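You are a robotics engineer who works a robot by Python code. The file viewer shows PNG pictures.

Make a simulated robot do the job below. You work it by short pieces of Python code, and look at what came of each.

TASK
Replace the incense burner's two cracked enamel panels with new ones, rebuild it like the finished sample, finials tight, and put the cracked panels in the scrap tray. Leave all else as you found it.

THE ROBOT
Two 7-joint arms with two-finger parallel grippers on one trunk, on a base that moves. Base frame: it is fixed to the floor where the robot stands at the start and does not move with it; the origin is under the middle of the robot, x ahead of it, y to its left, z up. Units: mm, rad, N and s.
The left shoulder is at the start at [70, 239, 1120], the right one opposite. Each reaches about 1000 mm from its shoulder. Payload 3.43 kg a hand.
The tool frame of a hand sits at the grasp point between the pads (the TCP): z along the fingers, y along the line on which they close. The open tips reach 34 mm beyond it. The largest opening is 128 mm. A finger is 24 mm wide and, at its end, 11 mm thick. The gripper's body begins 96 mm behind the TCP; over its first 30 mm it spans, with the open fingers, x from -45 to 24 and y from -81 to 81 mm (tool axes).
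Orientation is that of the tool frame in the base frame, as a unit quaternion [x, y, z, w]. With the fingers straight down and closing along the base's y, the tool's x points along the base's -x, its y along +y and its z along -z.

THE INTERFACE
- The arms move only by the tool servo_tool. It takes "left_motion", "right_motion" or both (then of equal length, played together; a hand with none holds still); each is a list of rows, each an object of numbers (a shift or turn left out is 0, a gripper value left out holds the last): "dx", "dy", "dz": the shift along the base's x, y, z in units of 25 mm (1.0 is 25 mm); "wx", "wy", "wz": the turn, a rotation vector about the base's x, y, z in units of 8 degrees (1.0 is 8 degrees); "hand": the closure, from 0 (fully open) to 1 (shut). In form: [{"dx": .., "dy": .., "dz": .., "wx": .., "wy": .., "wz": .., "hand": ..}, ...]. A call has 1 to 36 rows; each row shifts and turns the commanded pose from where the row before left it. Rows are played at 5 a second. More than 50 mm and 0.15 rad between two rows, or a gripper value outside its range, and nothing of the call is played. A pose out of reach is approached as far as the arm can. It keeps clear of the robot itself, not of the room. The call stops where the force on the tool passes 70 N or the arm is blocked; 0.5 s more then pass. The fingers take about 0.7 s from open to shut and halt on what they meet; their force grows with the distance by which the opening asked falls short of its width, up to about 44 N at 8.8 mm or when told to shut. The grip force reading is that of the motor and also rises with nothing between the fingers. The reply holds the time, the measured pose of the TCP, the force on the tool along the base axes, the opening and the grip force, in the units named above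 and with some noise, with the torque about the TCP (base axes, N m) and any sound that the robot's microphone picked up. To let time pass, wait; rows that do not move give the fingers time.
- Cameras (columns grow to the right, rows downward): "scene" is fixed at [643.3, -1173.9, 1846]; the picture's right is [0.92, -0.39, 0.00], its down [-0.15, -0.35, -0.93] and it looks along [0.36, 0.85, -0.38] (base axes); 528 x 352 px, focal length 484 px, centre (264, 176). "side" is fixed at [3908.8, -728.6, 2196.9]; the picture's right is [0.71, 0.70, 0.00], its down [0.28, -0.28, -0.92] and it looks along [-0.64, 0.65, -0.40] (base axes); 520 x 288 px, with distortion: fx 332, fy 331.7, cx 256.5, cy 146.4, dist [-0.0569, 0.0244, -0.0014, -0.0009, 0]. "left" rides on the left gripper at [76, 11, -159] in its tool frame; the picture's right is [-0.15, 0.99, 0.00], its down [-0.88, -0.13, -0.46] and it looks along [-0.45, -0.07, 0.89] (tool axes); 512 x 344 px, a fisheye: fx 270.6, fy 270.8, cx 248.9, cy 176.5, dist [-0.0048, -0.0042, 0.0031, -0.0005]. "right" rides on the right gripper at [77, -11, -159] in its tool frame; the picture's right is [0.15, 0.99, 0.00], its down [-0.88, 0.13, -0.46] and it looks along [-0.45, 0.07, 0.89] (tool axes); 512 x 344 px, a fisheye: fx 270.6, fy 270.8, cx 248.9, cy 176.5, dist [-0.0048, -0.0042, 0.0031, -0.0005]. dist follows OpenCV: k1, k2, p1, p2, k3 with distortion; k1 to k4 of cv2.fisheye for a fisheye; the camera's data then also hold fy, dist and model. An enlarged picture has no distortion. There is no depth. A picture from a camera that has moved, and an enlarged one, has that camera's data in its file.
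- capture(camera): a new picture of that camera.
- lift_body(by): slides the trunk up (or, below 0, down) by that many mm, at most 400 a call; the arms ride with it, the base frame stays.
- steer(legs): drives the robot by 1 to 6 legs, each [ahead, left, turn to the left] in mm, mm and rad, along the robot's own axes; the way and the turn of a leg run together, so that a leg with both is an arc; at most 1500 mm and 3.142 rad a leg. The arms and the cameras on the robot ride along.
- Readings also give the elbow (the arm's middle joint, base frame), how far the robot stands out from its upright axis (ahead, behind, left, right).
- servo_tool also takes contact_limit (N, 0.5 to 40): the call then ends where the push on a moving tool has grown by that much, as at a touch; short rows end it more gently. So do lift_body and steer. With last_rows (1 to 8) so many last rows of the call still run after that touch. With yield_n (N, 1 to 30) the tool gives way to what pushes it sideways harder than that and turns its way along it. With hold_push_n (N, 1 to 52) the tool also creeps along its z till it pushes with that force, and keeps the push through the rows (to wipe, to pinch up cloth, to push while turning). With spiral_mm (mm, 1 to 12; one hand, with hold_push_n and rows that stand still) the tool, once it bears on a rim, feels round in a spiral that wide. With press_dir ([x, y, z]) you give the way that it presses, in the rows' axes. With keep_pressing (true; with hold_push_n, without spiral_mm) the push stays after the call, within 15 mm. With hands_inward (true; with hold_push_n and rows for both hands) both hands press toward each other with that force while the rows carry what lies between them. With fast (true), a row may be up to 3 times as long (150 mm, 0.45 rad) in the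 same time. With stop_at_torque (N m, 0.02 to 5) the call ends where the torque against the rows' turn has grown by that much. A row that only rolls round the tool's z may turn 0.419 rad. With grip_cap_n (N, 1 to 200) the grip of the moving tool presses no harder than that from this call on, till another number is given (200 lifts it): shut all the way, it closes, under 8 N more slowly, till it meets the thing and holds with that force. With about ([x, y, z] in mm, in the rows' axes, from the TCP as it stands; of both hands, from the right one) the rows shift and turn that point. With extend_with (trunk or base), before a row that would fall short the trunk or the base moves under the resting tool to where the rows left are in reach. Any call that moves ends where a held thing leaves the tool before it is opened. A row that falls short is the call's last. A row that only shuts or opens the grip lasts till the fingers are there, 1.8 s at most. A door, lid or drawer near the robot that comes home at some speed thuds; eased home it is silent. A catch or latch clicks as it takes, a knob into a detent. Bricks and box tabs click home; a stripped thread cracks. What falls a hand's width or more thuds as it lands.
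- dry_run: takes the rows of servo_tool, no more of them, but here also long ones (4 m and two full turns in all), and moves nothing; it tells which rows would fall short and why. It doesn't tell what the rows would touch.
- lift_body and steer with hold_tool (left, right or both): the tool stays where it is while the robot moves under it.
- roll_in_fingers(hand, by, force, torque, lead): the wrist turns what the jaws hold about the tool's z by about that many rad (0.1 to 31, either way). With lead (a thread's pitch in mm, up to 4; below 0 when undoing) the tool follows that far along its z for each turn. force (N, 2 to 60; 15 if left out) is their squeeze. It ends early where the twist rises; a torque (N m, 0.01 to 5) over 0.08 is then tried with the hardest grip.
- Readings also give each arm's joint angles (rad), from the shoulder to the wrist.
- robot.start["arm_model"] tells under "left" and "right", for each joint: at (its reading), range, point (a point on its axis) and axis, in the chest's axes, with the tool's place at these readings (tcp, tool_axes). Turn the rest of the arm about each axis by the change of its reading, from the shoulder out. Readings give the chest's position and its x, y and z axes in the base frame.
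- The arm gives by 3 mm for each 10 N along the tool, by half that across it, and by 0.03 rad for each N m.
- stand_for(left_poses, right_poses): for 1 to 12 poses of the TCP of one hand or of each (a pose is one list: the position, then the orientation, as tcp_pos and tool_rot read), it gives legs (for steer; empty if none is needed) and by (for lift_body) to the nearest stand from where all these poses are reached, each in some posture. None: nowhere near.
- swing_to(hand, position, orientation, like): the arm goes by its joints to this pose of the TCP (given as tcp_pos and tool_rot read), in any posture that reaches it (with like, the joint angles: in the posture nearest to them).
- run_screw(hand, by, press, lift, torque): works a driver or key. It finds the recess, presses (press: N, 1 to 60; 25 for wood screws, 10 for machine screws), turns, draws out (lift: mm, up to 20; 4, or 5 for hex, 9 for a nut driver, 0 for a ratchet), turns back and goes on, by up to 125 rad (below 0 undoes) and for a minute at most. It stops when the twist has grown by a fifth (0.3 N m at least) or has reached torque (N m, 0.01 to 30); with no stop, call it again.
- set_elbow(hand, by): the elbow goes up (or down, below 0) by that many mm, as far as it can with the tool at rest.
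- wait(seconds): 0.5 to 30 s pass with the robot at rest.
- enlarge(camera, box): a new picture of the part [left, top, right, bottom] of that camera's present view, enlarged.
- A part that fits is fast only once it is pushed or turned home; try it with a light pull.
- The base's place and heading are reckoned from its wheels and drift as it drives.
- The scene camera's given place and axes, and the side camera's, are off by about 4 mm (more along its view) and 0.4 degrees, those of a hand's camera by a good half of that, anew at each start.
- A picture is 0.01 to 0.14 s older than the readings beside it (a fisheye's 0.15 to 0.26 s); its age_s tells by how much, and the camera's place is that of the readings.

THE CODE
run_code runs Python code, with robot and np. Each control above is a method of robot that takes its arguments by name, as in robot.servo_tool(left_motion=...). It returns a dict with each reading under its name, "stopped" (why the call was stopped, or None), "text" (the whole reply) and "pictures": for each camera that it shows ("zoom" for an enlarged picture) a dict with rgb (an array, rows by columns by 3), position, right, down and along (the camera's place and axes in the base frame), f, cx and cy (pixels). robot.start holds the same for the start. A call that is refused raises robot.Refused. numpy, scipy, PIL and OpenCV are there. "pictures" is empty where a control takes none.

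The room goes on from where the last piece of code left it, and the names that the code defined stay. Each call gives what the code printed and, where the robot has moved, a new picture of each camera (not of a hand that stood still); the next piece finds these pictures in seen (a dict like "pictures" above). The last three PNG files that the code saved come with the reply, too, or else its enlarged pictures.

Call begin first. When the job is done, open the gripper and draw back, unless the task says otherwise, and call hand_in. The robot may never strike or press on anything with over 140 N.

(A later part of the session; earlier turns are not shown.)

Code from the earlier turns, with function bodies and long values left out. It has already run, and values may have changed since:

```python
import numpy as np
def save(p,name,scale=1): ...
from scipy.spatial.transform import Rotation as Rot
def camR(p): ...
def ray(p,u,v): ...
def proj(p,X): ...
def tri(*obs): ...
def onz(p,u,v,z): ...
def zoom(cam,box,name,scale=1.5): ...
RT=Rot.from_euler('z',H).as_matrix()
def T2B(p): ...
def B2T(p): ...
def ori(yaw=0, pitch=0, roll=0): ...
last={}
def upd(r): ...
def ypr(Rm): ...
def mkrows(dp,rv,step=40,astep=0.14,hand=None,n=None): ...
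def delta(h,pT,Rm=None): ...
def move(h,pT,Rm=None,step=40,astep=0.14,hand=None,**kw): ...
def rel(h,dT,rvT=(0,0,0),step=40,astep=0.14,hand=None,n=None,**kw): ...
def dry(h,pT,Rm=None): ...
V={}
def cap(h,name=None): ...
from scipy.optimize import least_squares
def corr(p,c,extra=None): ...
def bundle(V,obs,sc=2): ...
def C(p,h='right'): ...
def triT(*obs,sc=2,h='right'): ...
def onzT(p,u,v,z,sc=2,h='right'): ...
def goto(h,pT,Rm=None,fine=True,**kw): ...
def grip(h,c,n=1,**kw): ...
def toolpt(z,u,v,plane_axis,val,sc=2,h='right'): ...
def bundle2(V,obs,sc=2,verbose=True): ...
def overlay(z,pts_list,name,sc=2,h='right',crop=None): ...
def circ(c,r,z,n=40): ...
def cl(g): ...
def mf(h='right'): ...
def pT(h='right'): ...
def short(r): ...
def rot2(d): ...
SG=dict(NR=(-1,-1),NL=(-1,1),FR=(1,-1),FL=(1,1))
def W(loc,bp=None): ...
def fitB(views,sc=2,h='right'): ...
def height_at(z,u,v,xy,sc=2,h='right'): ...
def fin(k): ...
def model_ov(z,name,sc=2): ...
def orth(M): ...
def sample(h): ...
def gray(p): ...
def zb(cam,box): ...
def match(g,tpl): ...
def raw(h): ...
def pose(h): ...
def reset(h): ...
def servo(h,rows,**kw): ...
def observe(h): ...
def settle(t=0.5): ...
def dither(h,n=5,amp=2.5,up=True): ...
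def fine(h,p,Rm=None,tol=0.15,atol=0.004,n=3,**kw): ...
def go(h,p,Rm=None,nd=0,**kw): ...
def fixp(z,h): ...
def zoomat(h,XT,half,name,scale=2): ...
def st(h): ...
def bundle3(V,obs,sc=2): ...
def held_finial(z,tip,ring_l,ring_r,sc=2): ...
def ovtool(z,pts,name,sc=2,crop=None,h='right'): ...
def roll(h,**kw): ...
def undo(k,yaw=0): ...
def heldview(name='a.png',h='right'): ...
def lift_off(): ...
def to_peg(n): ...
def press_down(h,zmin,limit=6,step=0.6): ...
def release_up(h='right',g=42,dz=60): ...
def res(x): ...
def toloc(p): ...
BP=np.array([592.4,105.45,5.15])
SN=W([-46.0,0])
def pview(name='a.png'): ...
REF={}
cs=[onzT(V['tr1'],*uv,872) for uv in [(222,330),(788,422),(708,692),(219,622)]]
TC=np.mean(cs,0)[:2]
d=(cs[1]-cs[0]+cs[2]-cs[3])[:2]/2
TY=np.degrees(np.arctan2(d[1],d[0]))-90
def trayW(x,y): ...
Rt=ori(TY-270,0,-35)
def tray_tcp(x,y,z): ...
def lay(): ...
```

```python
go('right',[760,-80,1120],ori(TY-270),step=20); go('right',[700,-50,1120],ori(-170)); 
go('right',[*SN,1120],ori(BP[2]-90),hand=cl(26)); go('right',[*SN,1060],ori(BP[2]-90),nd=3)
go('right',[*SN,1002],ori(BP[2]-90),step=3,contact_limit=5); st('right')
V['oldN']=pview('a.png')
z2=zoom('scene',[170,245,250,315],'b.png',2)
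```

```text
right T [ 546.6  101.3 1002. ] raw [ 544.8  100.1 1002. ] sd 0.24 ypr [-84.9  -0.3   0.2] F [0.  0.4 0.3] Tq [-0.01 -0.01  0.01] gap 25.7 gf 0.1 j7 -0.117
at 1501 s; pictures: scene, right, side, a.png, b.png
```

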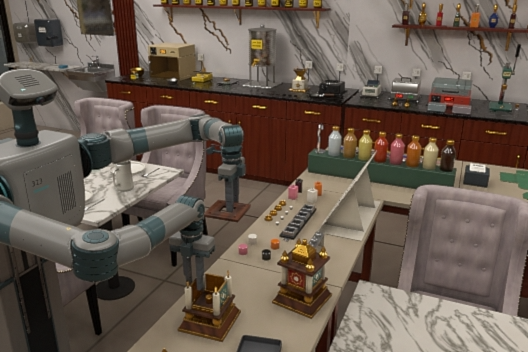

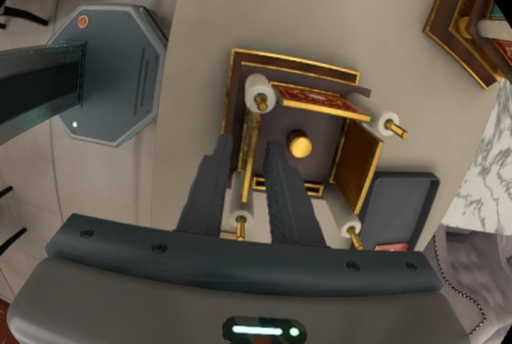

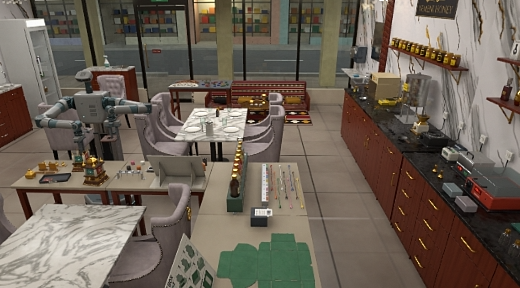

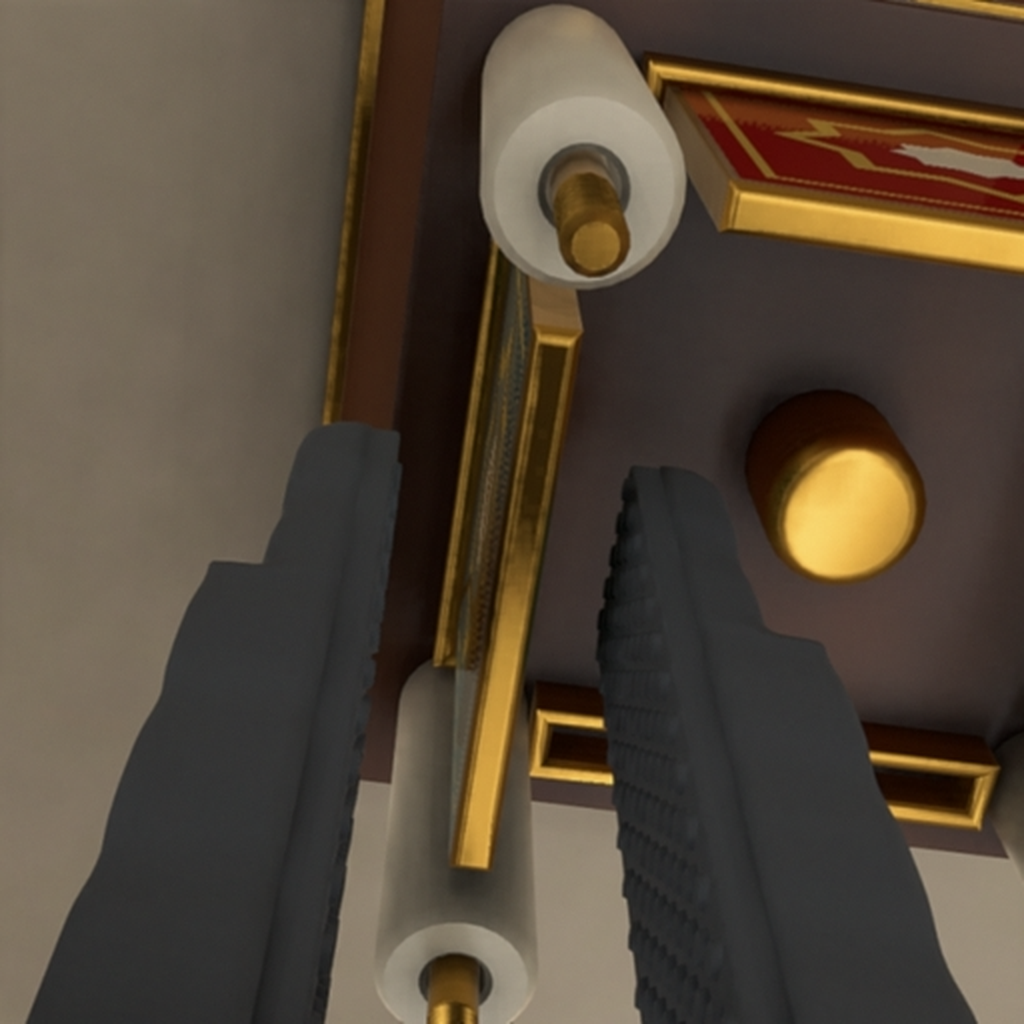

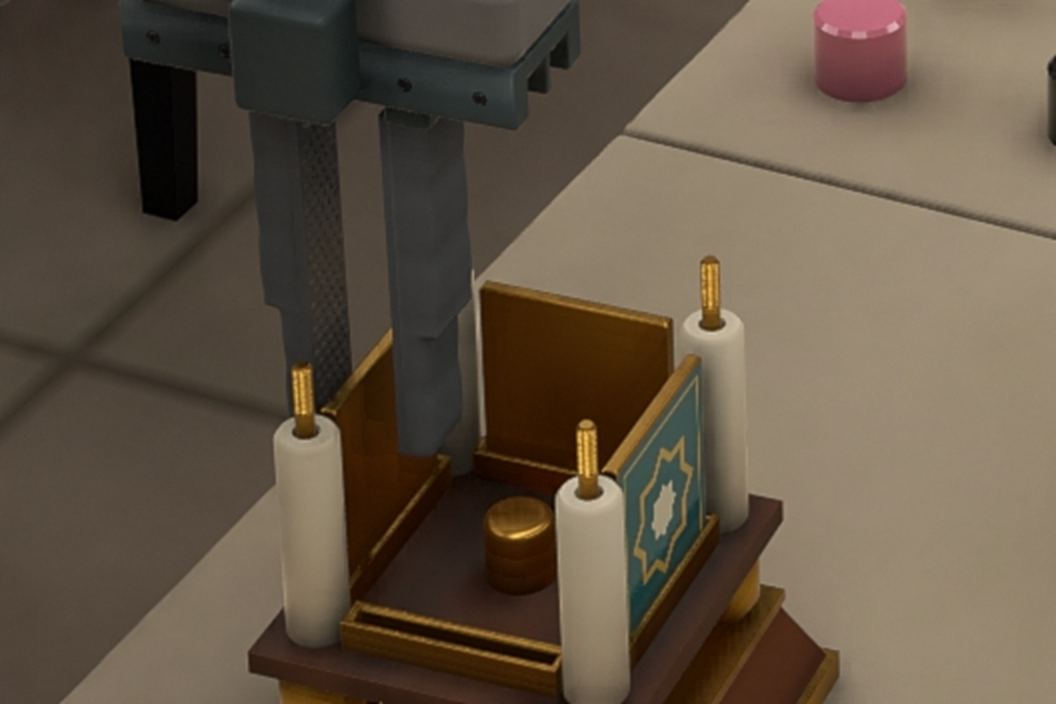

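```python
rel('right',[0.5,0.5,0]); settle()
grip('right',cl(10),grip_cap_n=20); grip('right',1.0,grip_cap_n=20); settle(1); st('right')
REF['N0']=pview('a.png')
r=rel('right',[0,0,14],step=1,contact_limit=5); settle(); st('right')
REF['N14']=pview('b.png')
if not r['stopped']:
    r=rel('right',[0,0,116],step=4,contact_limit=5); settle(); st('right')
if not r['stopped']:
    go('right',[620,-30,1132],ori(-130),step=25); go('right',[780,-40,1100],ori(-200),step=25); go('right',[780,-30,1080],ori(TY-270),step=25)
    go('right',tray_tcp(40,15,1000),Rt,step=20,astep=0.1)
    go('right',tray_tcp(40,15,880),Rt,step=5,contact_limit=4); st('right')
zs=zoom('side',[20,125,100,195],'c.png',2)
```

```text
right T [ 547.1  101.8 1002. ] raw [ 546.8  101.8 1002.8] sd 0.24 ypr [-84.9   0.1  -0. ] F [0.2 0.4 0. ] Tq [ 0.06 -0.01  0.  ] gap 4.3 gf 23.0 j7 -0.124
right T [ 547.   101.9 1015.9] raw [ 546.5  101.9 1015.6] sd 0.23 ypr [-84.9  -0.    0. ] F [ 0.1  0.2 -0.5] Tq [0.01 0.03 0.01] gap 4.3 gf 22.7 j7 -0.119
right T [ 547.1  102.4 1131.6] raw [ 546.8  103.  1131.1] sd 0.29 ypr [-84.9  -0.    0. ] F [ 0.1 -0.5 -1. ] Tq [0.   0.   0.02] gap 4.3 gf 23.2 j7 -0.12
right T [799.8 -12.3 944.8] raw [801.8 -11.1 944.7] sd 0.27 ypr [102.4  -0.  -34.8] F [ 0.1 -0.3 -1.1] Tq [-0.01  0.04 -0.02] gap 4.3 gf 23.1 j7 2.674
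at 1546 s; pictures: scene, right, side, a.png, b.png, c.png
```

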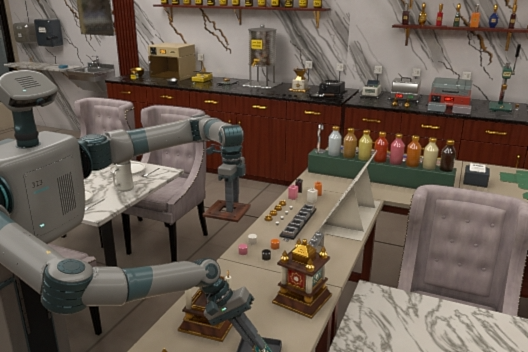

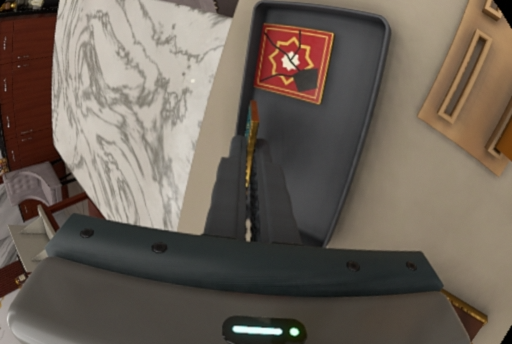

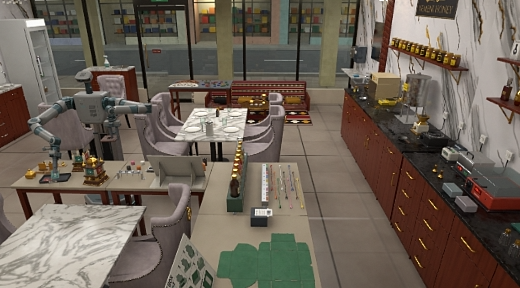

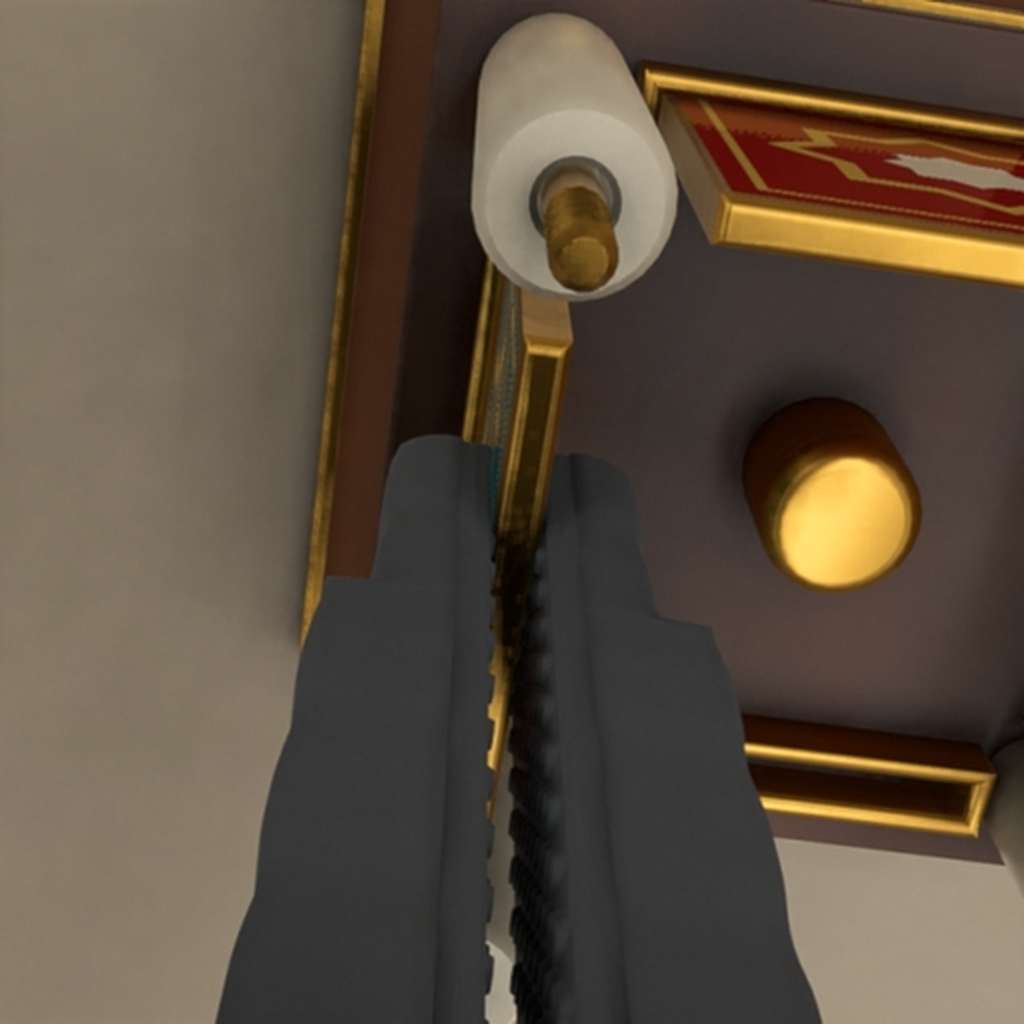

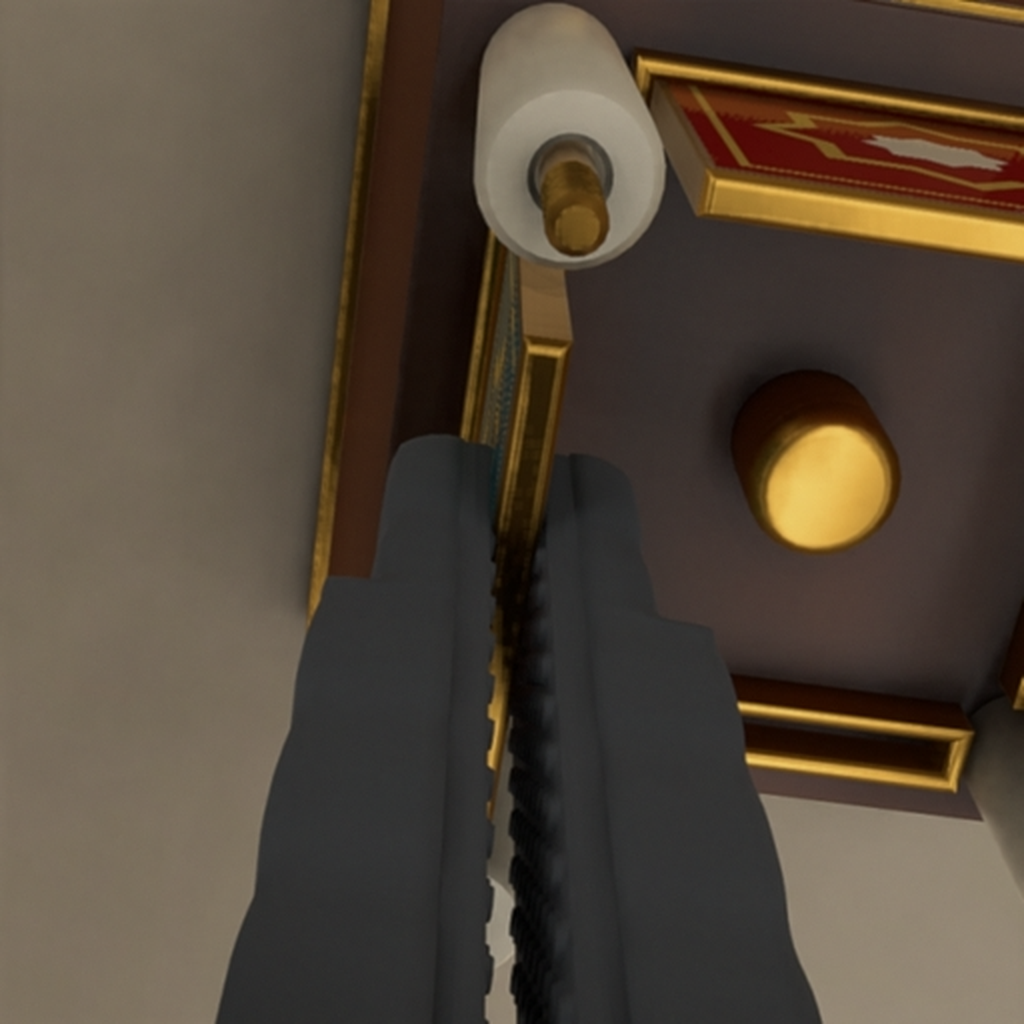

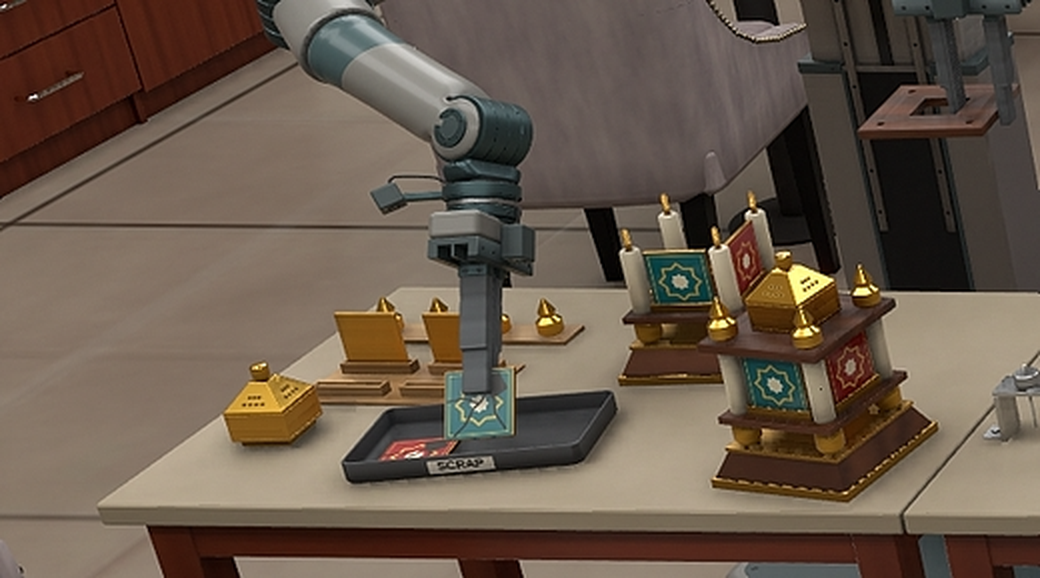

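```python
rel('right',[*(rot2(TY)@[0,5]),0]); settle()
lay()
go('right',[740,-120,1100],ori(TY-270),step=20); go('right',[620,-185,1060],ori(-179),hand=0,nd=4); st('right')
V['k1']=zoomat('right',[653,-185,910],85,'a.png')
go('right',[640,-185,1060],ori(-90)); go('right',[660,-185,1040],ori(0),nd=4); st('right')
V['k2']=zoomat('right',[653,-185,910],85,'c.png')
```

```text
STOPPED: stopped in row 30 (right hand): the force on the tool changed by as much as was asked; the commanded pose now lies on the row's line, as far along as the tool got
right T [797.9  -7.5 918.1] raw [798.   -6.7 917.3] sd 0.47 ypr [102.5  -0.  -34.9] F [-0.2  0.1  1.1] Tq [ 0.03 -0.06  0.04] gap 4.3 gf 23.4 j7 2.69
right T [ 782.6  -11.8 1019.7] raw [ 782.4  -13.4 1020.2] sd 0.32 ypr [102.5  -0.  -34.9] F [-0.2  0.   0.1] Tq [ 0.01  0.05 -0.02] gap 75.9 gf 0.0 j7 2.7
right T [ 620. -185. 1060.] raw [ 620.8 -185.9 1059.9] sd 0.19 ypr [-179.     0.    -0.1] F [ 0.4  0.4 -0. ] Tq [-0.04  0.01 -0.02] gap 128.0 gf 0.0 j7 1.082
right T [ 660. -185. 1040.] raw [ 659.6 -183.5 1039.6] sd 0.21 ypr [-0.1 -0.   0.1] F [-0.2  0.3  0.1] Tq [-0.01  0.01  0.01] gap 128.0 gf 0.0 j7 -2.147
at 1606 s; pictures: scene, right, side, b.png, a.png, c.png
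```

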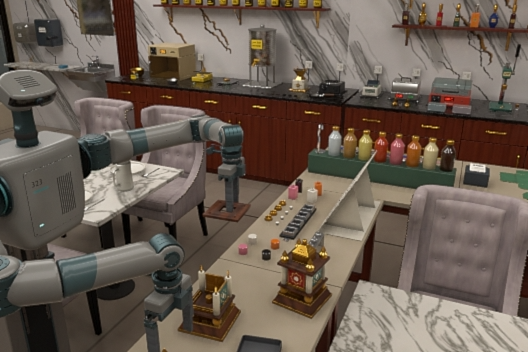

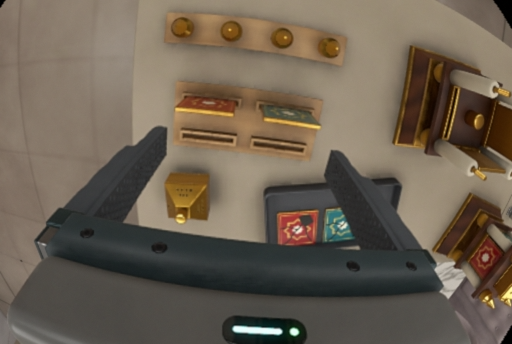

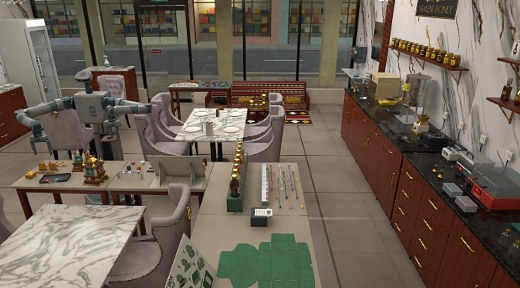

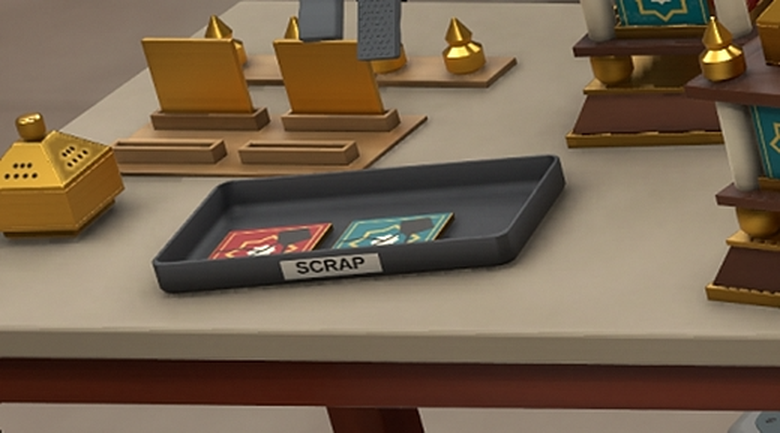

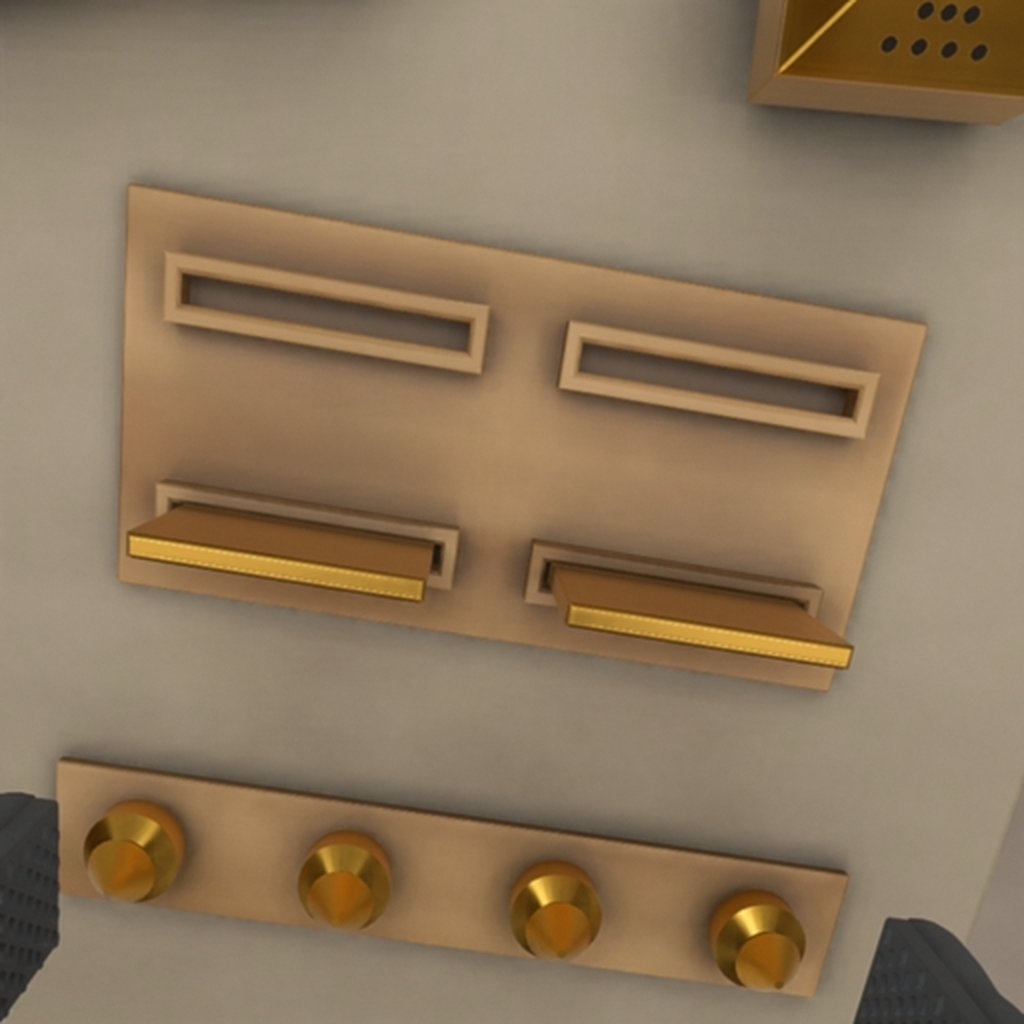

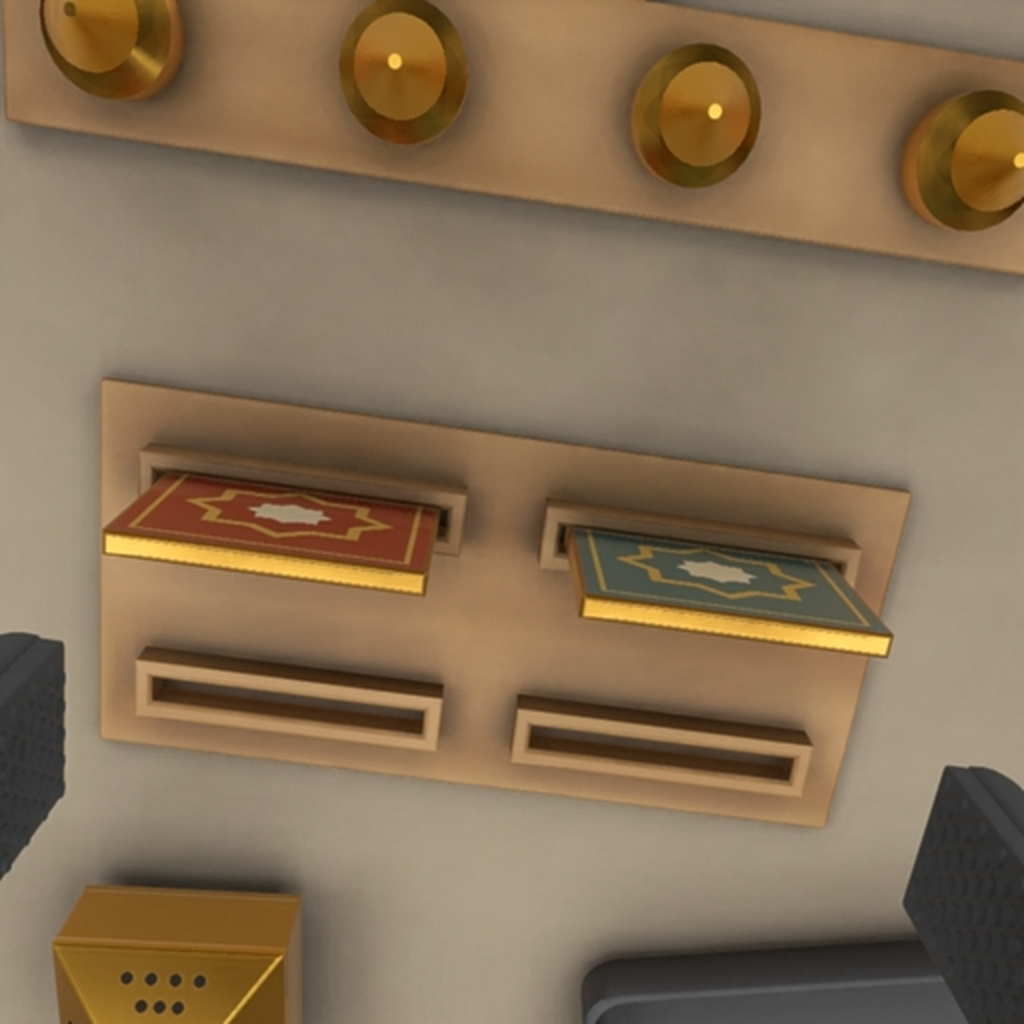

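```python
k1=dict(gFL=(128,533),gNL=(127,557),gFR=(424,579),gNR=(422,602),qFL=(569,604),qNL=(567,626),qFR=(853,647),qNR=(849,669))
k2=dict(qNR=(105,531),qFR=(105,554),qNL=(427,573),qFL=(425,595),gNR=(583,595),gFR=(582,617),gNL=(892,636),gFL=(888,657))
NP={}
for k in k1: NP[k],e=triT((V['k1'],*k1[k]),(V['k2'],*k2[k])); print(k,NP[k],e)
NEW={}
for c in 'gq':
    ctr=np.mean([NP[c+s] for s in SG],0); d=NP[c+'NL']+NP[c+'FL']-NP[c+'NR']-NP[c+'FR']; yw=np.degrees(np.arctan2(d[1],d[0]))-90; NEW[c]=(ctr,yw); print(c,ctr,yw)
def over_new(c):
    ctr,yw=NEW[c]; go('right',[*ctr[:2],1040],ori(0.75-90),hand=cl(26)); go('right',[*ctr[:2],985],ori(0.75-90),nd=3)
    go('right',[*ctr[:2],ctr[2]+9.2],ori(0.75-90),step=3,contact_limit=4); st('right')
over_new('g'); V['newg']=pview('a.png')
```

```text
gFL [ 655.6 -106.4  924.8] [0.3, 0.3]
gNL [ 651.  -106.9  925.7] [0.5, 0.5]
gFR [ 656.5 -169.1  924.6] [0.3, 0.3]
gNR [ 651.9 -169.5  925.2] [0.5, 0.5]
qFL [ 656.5 -200.6  925. ] [0.4, 0.4]
qNL [ 652.  -200.9  925.5] [0.3, 0.3]
qFR [ 657.6 -263.5  924.8] [0.4, 0.4]
qNR [ 653.  -263.6  925.5] [0.2, 0.2]
g [ 653.75  -137.975  925.075] 0.8230272113665222
q [ 654.775 -232.15   925.2  ] 0.9578815839001606
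right T [ 653.8 -138.   934.3] raw [ 652.6 -138.6  933.2] sd 0.23 ypr [-89.2   0.    0.1] F [ 0.1 -0.2  0.3] Tq [ 0.01 -0.02  0.  ] gap 25.5 gf 0.1 j7 -0.525
at 1628 s; pictures: scene, right, side, a.png
```

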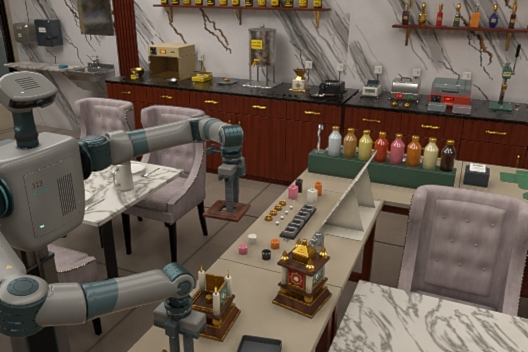

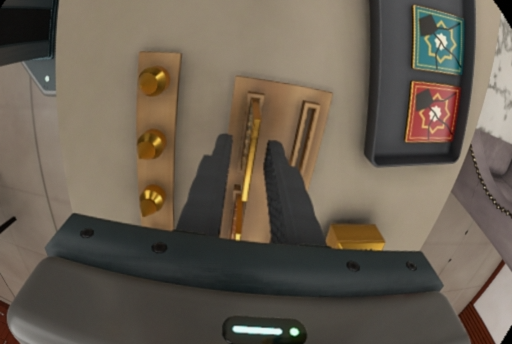

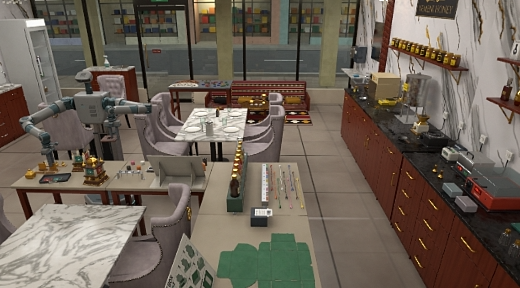

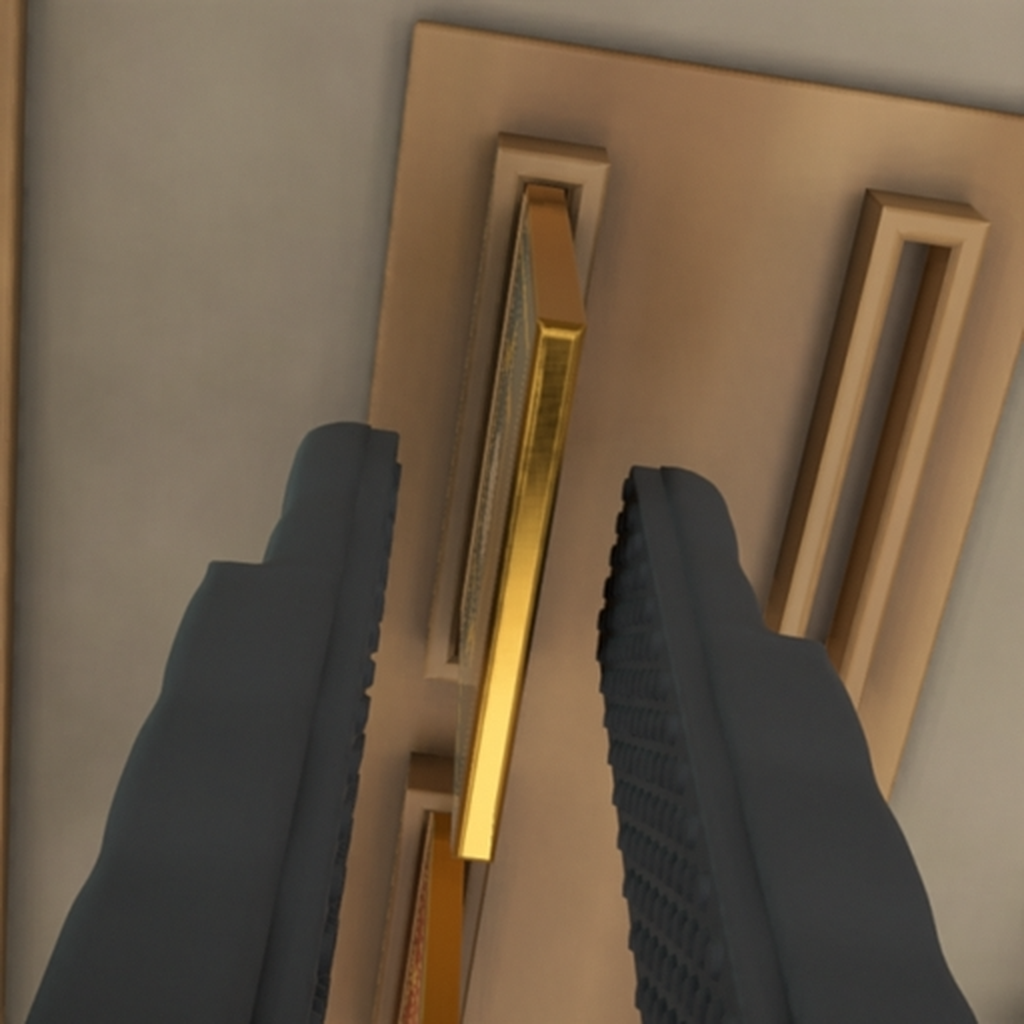

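```python
def panel_in_hand(z,near,far,w=63.2):
    zs=np.linspace(0,20,201); best=None
    o,d1=ray(C(z),near[0]/2,near[1]/2); _,d2=ray(C(z),far[0]/2,far[1]/2); p,Rm=z['tcp']; o=(o-p)@Rm; d1=d1@Rm; d2=d2@Rm
    A=o+d1*(9-o[2])/d1[2]; B=o+d2*(9-o[2])/d2[2]; s=w/np.linalg.norm(A-B); A2=o+(A-o)*s; B2=o+(B-o)*s
    print('at z=9: centre',((A+B)/2).round(2),'len',np.linalg.norm(A-B).round(2),'| by width:',((A2+B2)/2).round(2),'yaw',np.degrees(np.arctan2((A-B)[1],(A-B)[0])).round(2))
    return (A+B)/2,(A2+B2)/2
panel_in_hand(V['oldN'],(558,333),(470,869)); panel_in_hand(V['newg'],(562,322),(475,860)); panel_in_hand(V['oldR'],(556,268),(456,892))
print(toolpt(REF['N0'],548,342,2,9),toolpt(REF['R0'],549,341,2,9),toolpt(V['newg'],562,322,2,9))
```

```text
at z=9: centre [0.4  0.73 9.  ] len 63.01 | by width: [0.17 0.76 9.51] yaw -0.02
at z=9: centre [1.61 1.03 9.  ] len 62.86 | by width: [1.2  1.1  9.92] yaw -0.19
at z=9: centre [-0.75  0.08  9.  ] len 63.76 | by width: [-0.07 -0.02  7.52] yaw -0.13
[30.9 -0.1  9. ] [31. -0.  9.] [33.   0.9  9. ]
at 1628 s; pictures: none, as the robot has not moved
```

```python
def tool_rel(h,d,**kw): return rel(h,(pose(h)[1]@np.array(d,float))@RT,**kw)
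tool_rel('right',[1.3,1.0,0.9]); settle()
grip('right',cl(10),grip_cap_n=25); grip('right',1.0,grip_cap_n=25); settle(1); st('right')
r=rel('right',[0,0,16],step=1,contact_limit=4); settle(); st('right')
if not r['stopped']:
    rel('right',[0,0,1130-pT()[2]],step=15); settle()
    V['heldg']=pview('a.png')
    NPOS=np.array([547.05,101.9])
    go('right',[*NPOS,1130],ori(BP[2]-90),step=20,nd=4); st('right')
    V['heldg2']=pview('b.png')
    z2=zoom('scene',[170,235,250,315],'c.png',2)
```

```text
right T [ 654.6 -136.5  933.2] raw [ 654.1 -136.8  933.3] sd 0.21 ypr [-89.2   0.2   0.2] F [-0.3  0.2 -0. ] Tq [-0.05  0.01  0.  ] gap 4.1 gf 26.9 j7 -0.524
right T [ 654.5 -136.5  949.2] raw [ 653.9 -137.   948.8] sd 0.21 ypr [-89.2   0.2   0.2] F [-0.3 -0.1 -0.8] Tq [ 0.01 -0.02  0.01] gap 4.1 gf 27.1 j7 -0.518
right T [ 547.   101.9 1130. ] raw [ 546.1  101.1 1130.2] sd 0.21 ypr [-84.7   0.2   0.1] F [ 0.3  0.2 -0.7] Tq [-0.01 -0.02 -0.03] gap 4.1 gf 27.2 j7 -0.129
at 1655 s; pictures: scene, right, side, a.png, b.png, c.png
```

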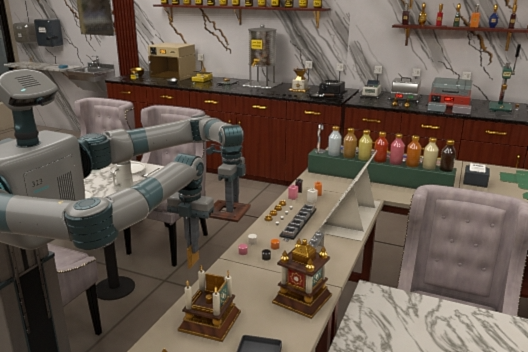

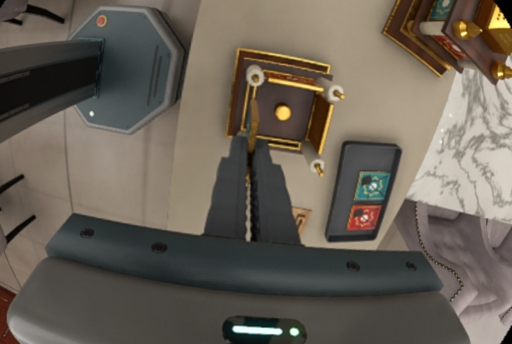

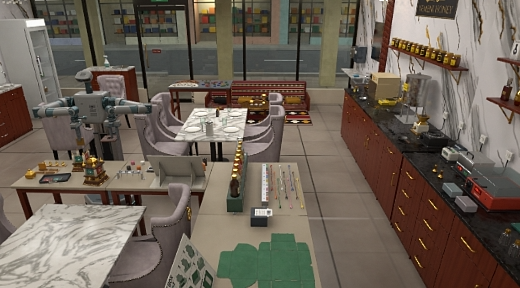

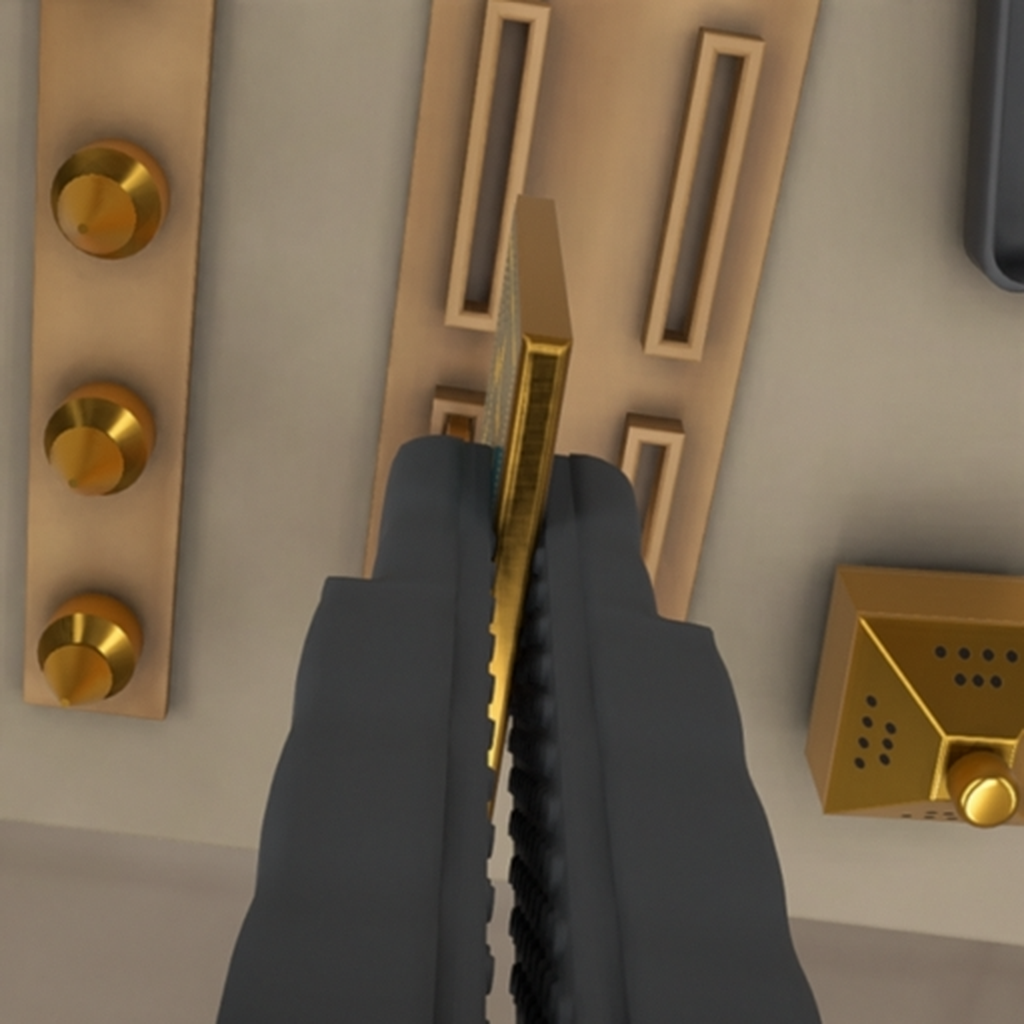

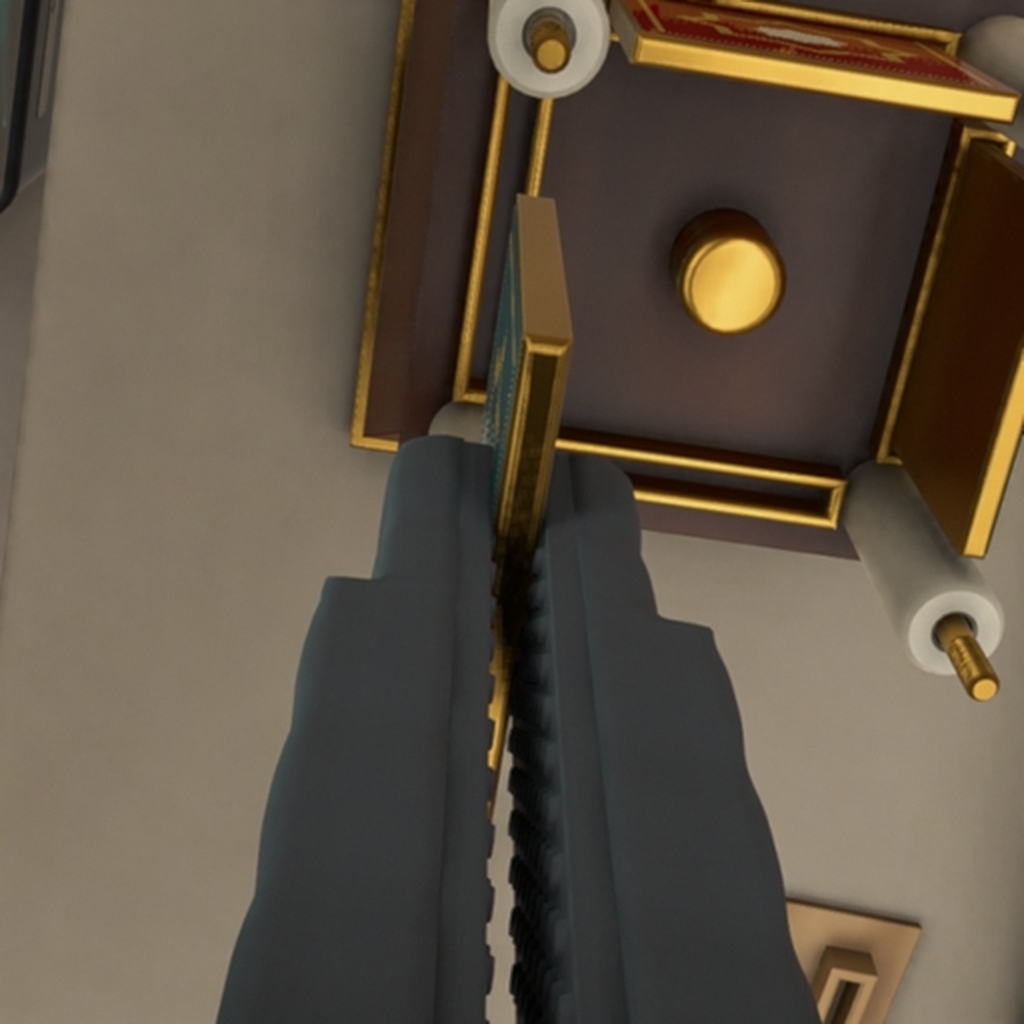

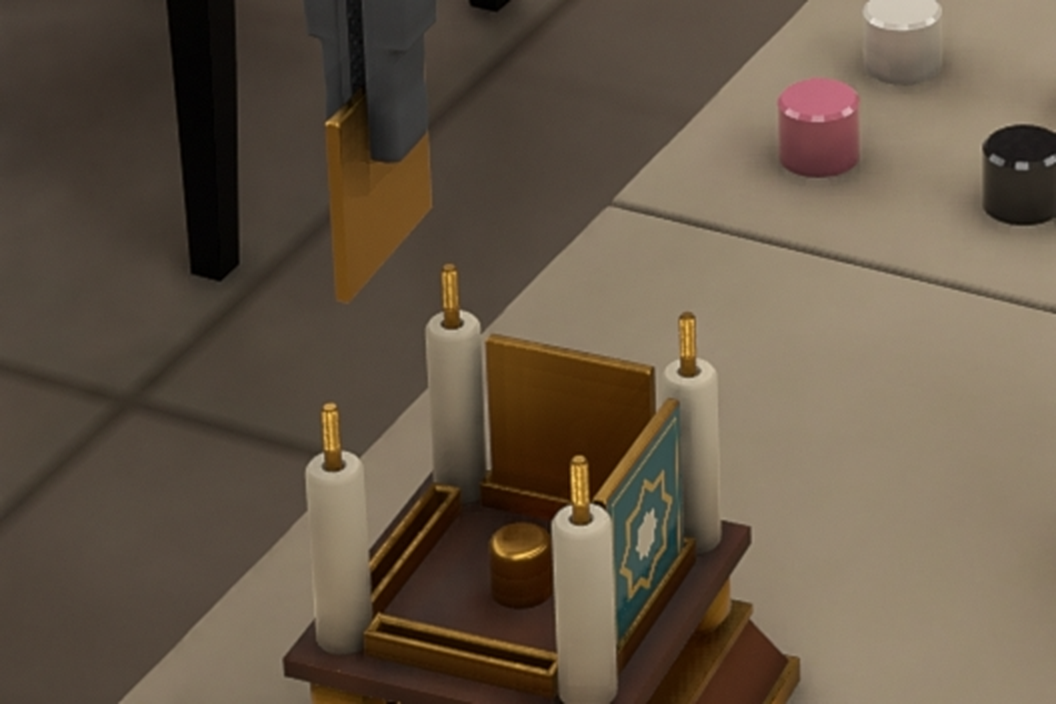

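```python
def shifts(za,zb_,boxes):
    ga,gb=gray(za),gray(zb_); out=[]
    for (x0,y0,x1,y1) in boxes:
        x0,y0,x1,y1=[v//2 for v in(x0,y0,x1,y1)]; m=22
        X0,Y0=max(x0-m,0),max(y0-m,0); x,y,mx=match(gb[Y0:y1+m,X0:x1+m],ga[y0:y1,x0:x1]); out.append((round(2*(x+X0-x0),1),round(2*(y+Y0-y0),1),round(mx,2)))
    return out
ok=go('right',[*NPOS,1016],ori(BP[2]-90),step=3,contact_limit=3); st('right')
z=pview('a.png'); PB=[(500,110,650,262),(720,360,915,560),(630,46,760,110),(880,690,975,800),(515,325,580,400)]
print(shifts(REF['N14'],z,PB))
```

```text
right T [ 547.   101.9 1016. ] raw [ 546.4  100.9 1016.1] sd 0.28 ypr [-84.6   0.    0.4] F [ 0.1 -0.  -0.4] Tq [ 0.   -0.03 -0.01] gap 4.1 gf 27.8 j7 -0.12
[(np.float32(-3.5), np.float32(-11.5), 0.99), (np.float32(-7.2), np.float32(-6.7), 1.0), (np.float32(-3.9), np.float32(-8.4), 0.99), (np.float32(-9.3), np.float32(-5.6), 0.99), (np.float32(0.3), np.float32(-1.4), 0.98)]
at 1668 s; pictures: scene, right, side, a.png
```

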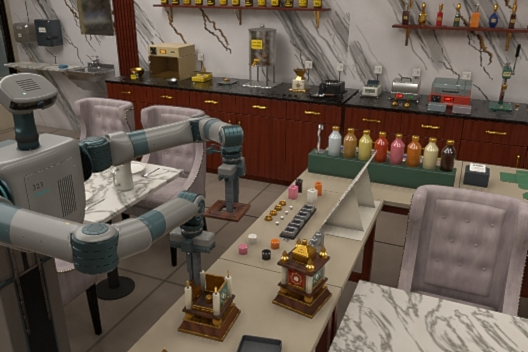

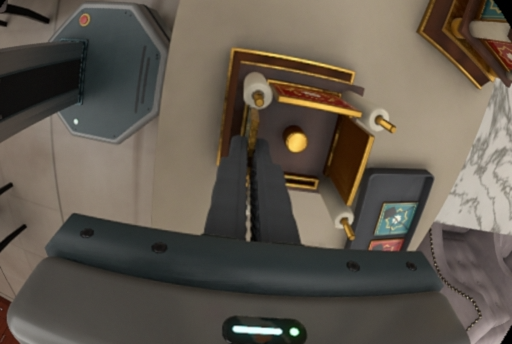

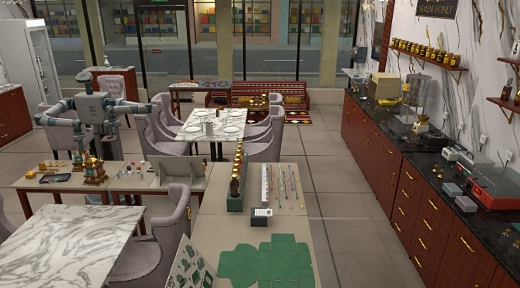

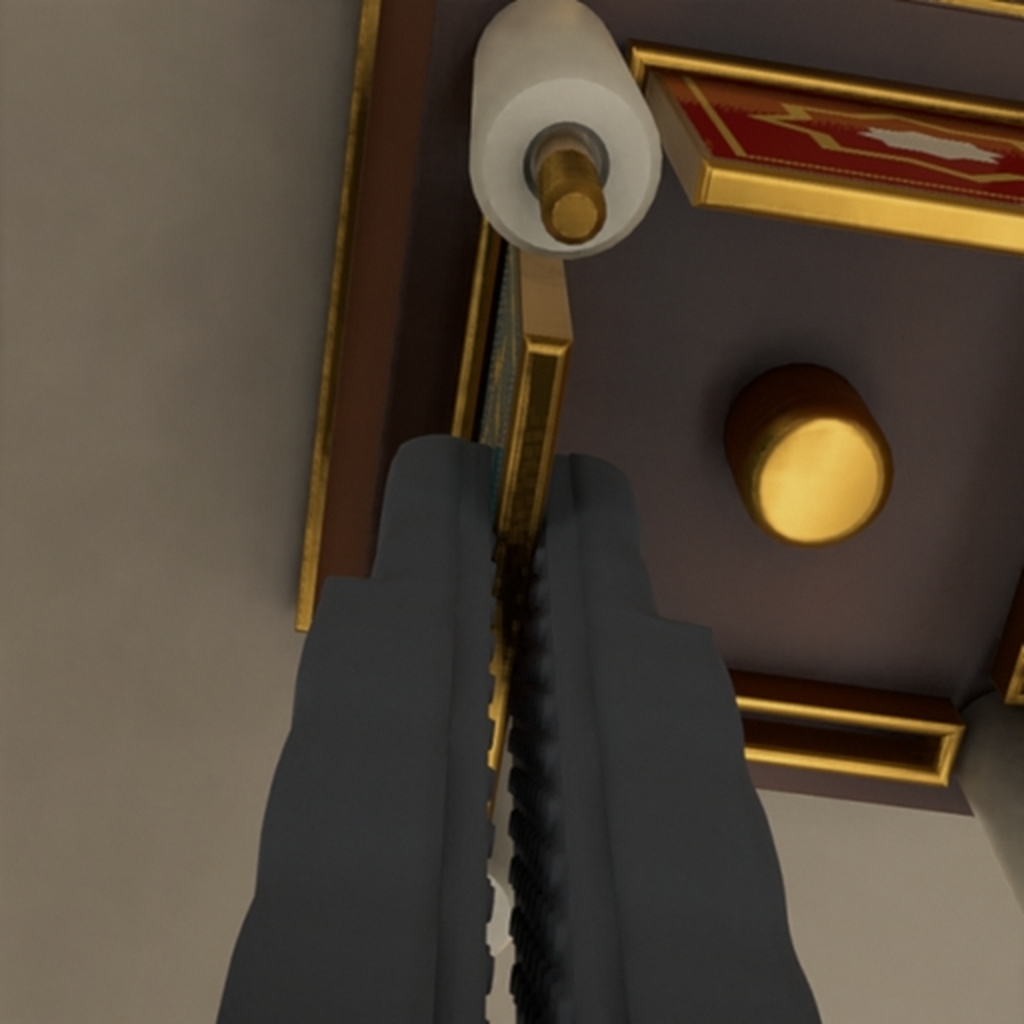

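```python
def vis_offset(ref,z,boxes,zs,h='right',pt=(0,0,79)):
    sh=shifts(ref,z,boxes); X=[];U=[]
    for b,s_,zz_ in zip(boxes,sh,zs):
        u,v=(b[0]+b[2])/2,(b[1]+b[3])/2; X.append(onz(C(ref,h),u/2,v/2,zz_)); U.append([(u+s_[0])/2,(v+s_[1])/2])
    X=np.array(X);U=np.array(U,float); q0=C(z,h); t0,R0_=z['tcp']
    def mk(x):
        dR=Rot.from_rotvec(x[3:]).as_matrix(); q=dict(q0); q['position']=t0+x[:3]+dR@(q0['position']-t0)
        for k in('right','down','along'): q[k]=dR@q0[k]
        return q,dR
    s=least_squares(lambda x:np.r_[((proj(mk(x)[0],X)-U)/0.25).ravel(),x[:2]/3,x[2]/0.6,x[3:]/0.0015],np.zeros(6),x_scale='jac')
    dR=mk(s.x)[1]; t=t0+s.x[:3]; Rn=dR@R0_; tr,Rr_=ref['tcp']
    rv=Rot.from_matrix(Rr_@Rn.T).as_rotvec(); dpt=(tr+Rr_@np.array(pt,float))-(t+Rn@np.array(pt,float))
    print('shifts',[(float(a),float(b)) for a,b,c in sh],'\n need TCP',((tr-t)@RT).round(2),'rot',np.degrees(rv@RT).round(2),'point',(dpt@RT).round(2),'rms',np.sqrt(np.mean(s.fun**2)).round(2))
    return (tr-t)@RT,np.degrees(rv@RT),dpt@RT
def align(ref,boxes,zs,view,h='right',n=4,pt=(0,0,79),extra=np.zeros(3),tol=0.25):
    for i in range(n+1):
        z=view(); d,rv,dp=vis_offset(ref,z,boxes,zs,h,pt); dp=dp+extra; d=d+extra
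        if (np.linalg.norm(dp[:2])<tol and np.linalg.norm(rv)<0.25) or i==n: break
        if np.linalg.norm(d)>5: print('too far'); break
        if np.linalg.norm(rv)>=0.25: rel(h,d,rv)
        else: rel(h,dp)
        settle(0.7)
    return z
PZ=[1003,940,932.5,932.5]
z=align(REF['N14'],PB[:4],PZ,pview); st('right')
```

```text
shifts [(-3.5, -11.5), (-7.199999809265137, -6.699999809265137), (-3.9000000953674316, -8.399999618530273), (-9.300000190734863, -5.599999904632568)] 
 need TCP [-0.88  0.9  -0.15] rot [ 0.06  0.26 -0.45] point [-1.24  0.98 -0.15] rms 0.63
shifts [(-0.10000000149011612, 4.300000190734863), (-1.0, 1.2999999523162842), (-1.5, 1.2999999523162842), (-0.800000011920929, 0.5)] 
 need TCP [ 0.17 -0.34  0.34] rot [0.1  0.21 0.08] point [-0.13 -0.21  0.34] rms 0.38
right T [ 546.3  102.7 1016.2] raw [ 545.5  101.9 1017.2] sd 0.25 ypr [-85.2   0.    0.4] F [-0.2 -0.1 -0.6] Tq [0.01 0.01 0.03] gap 4.1 gf 27.1 j7 -0.11
at 1669 s; pictures: scene, side, a.png
```

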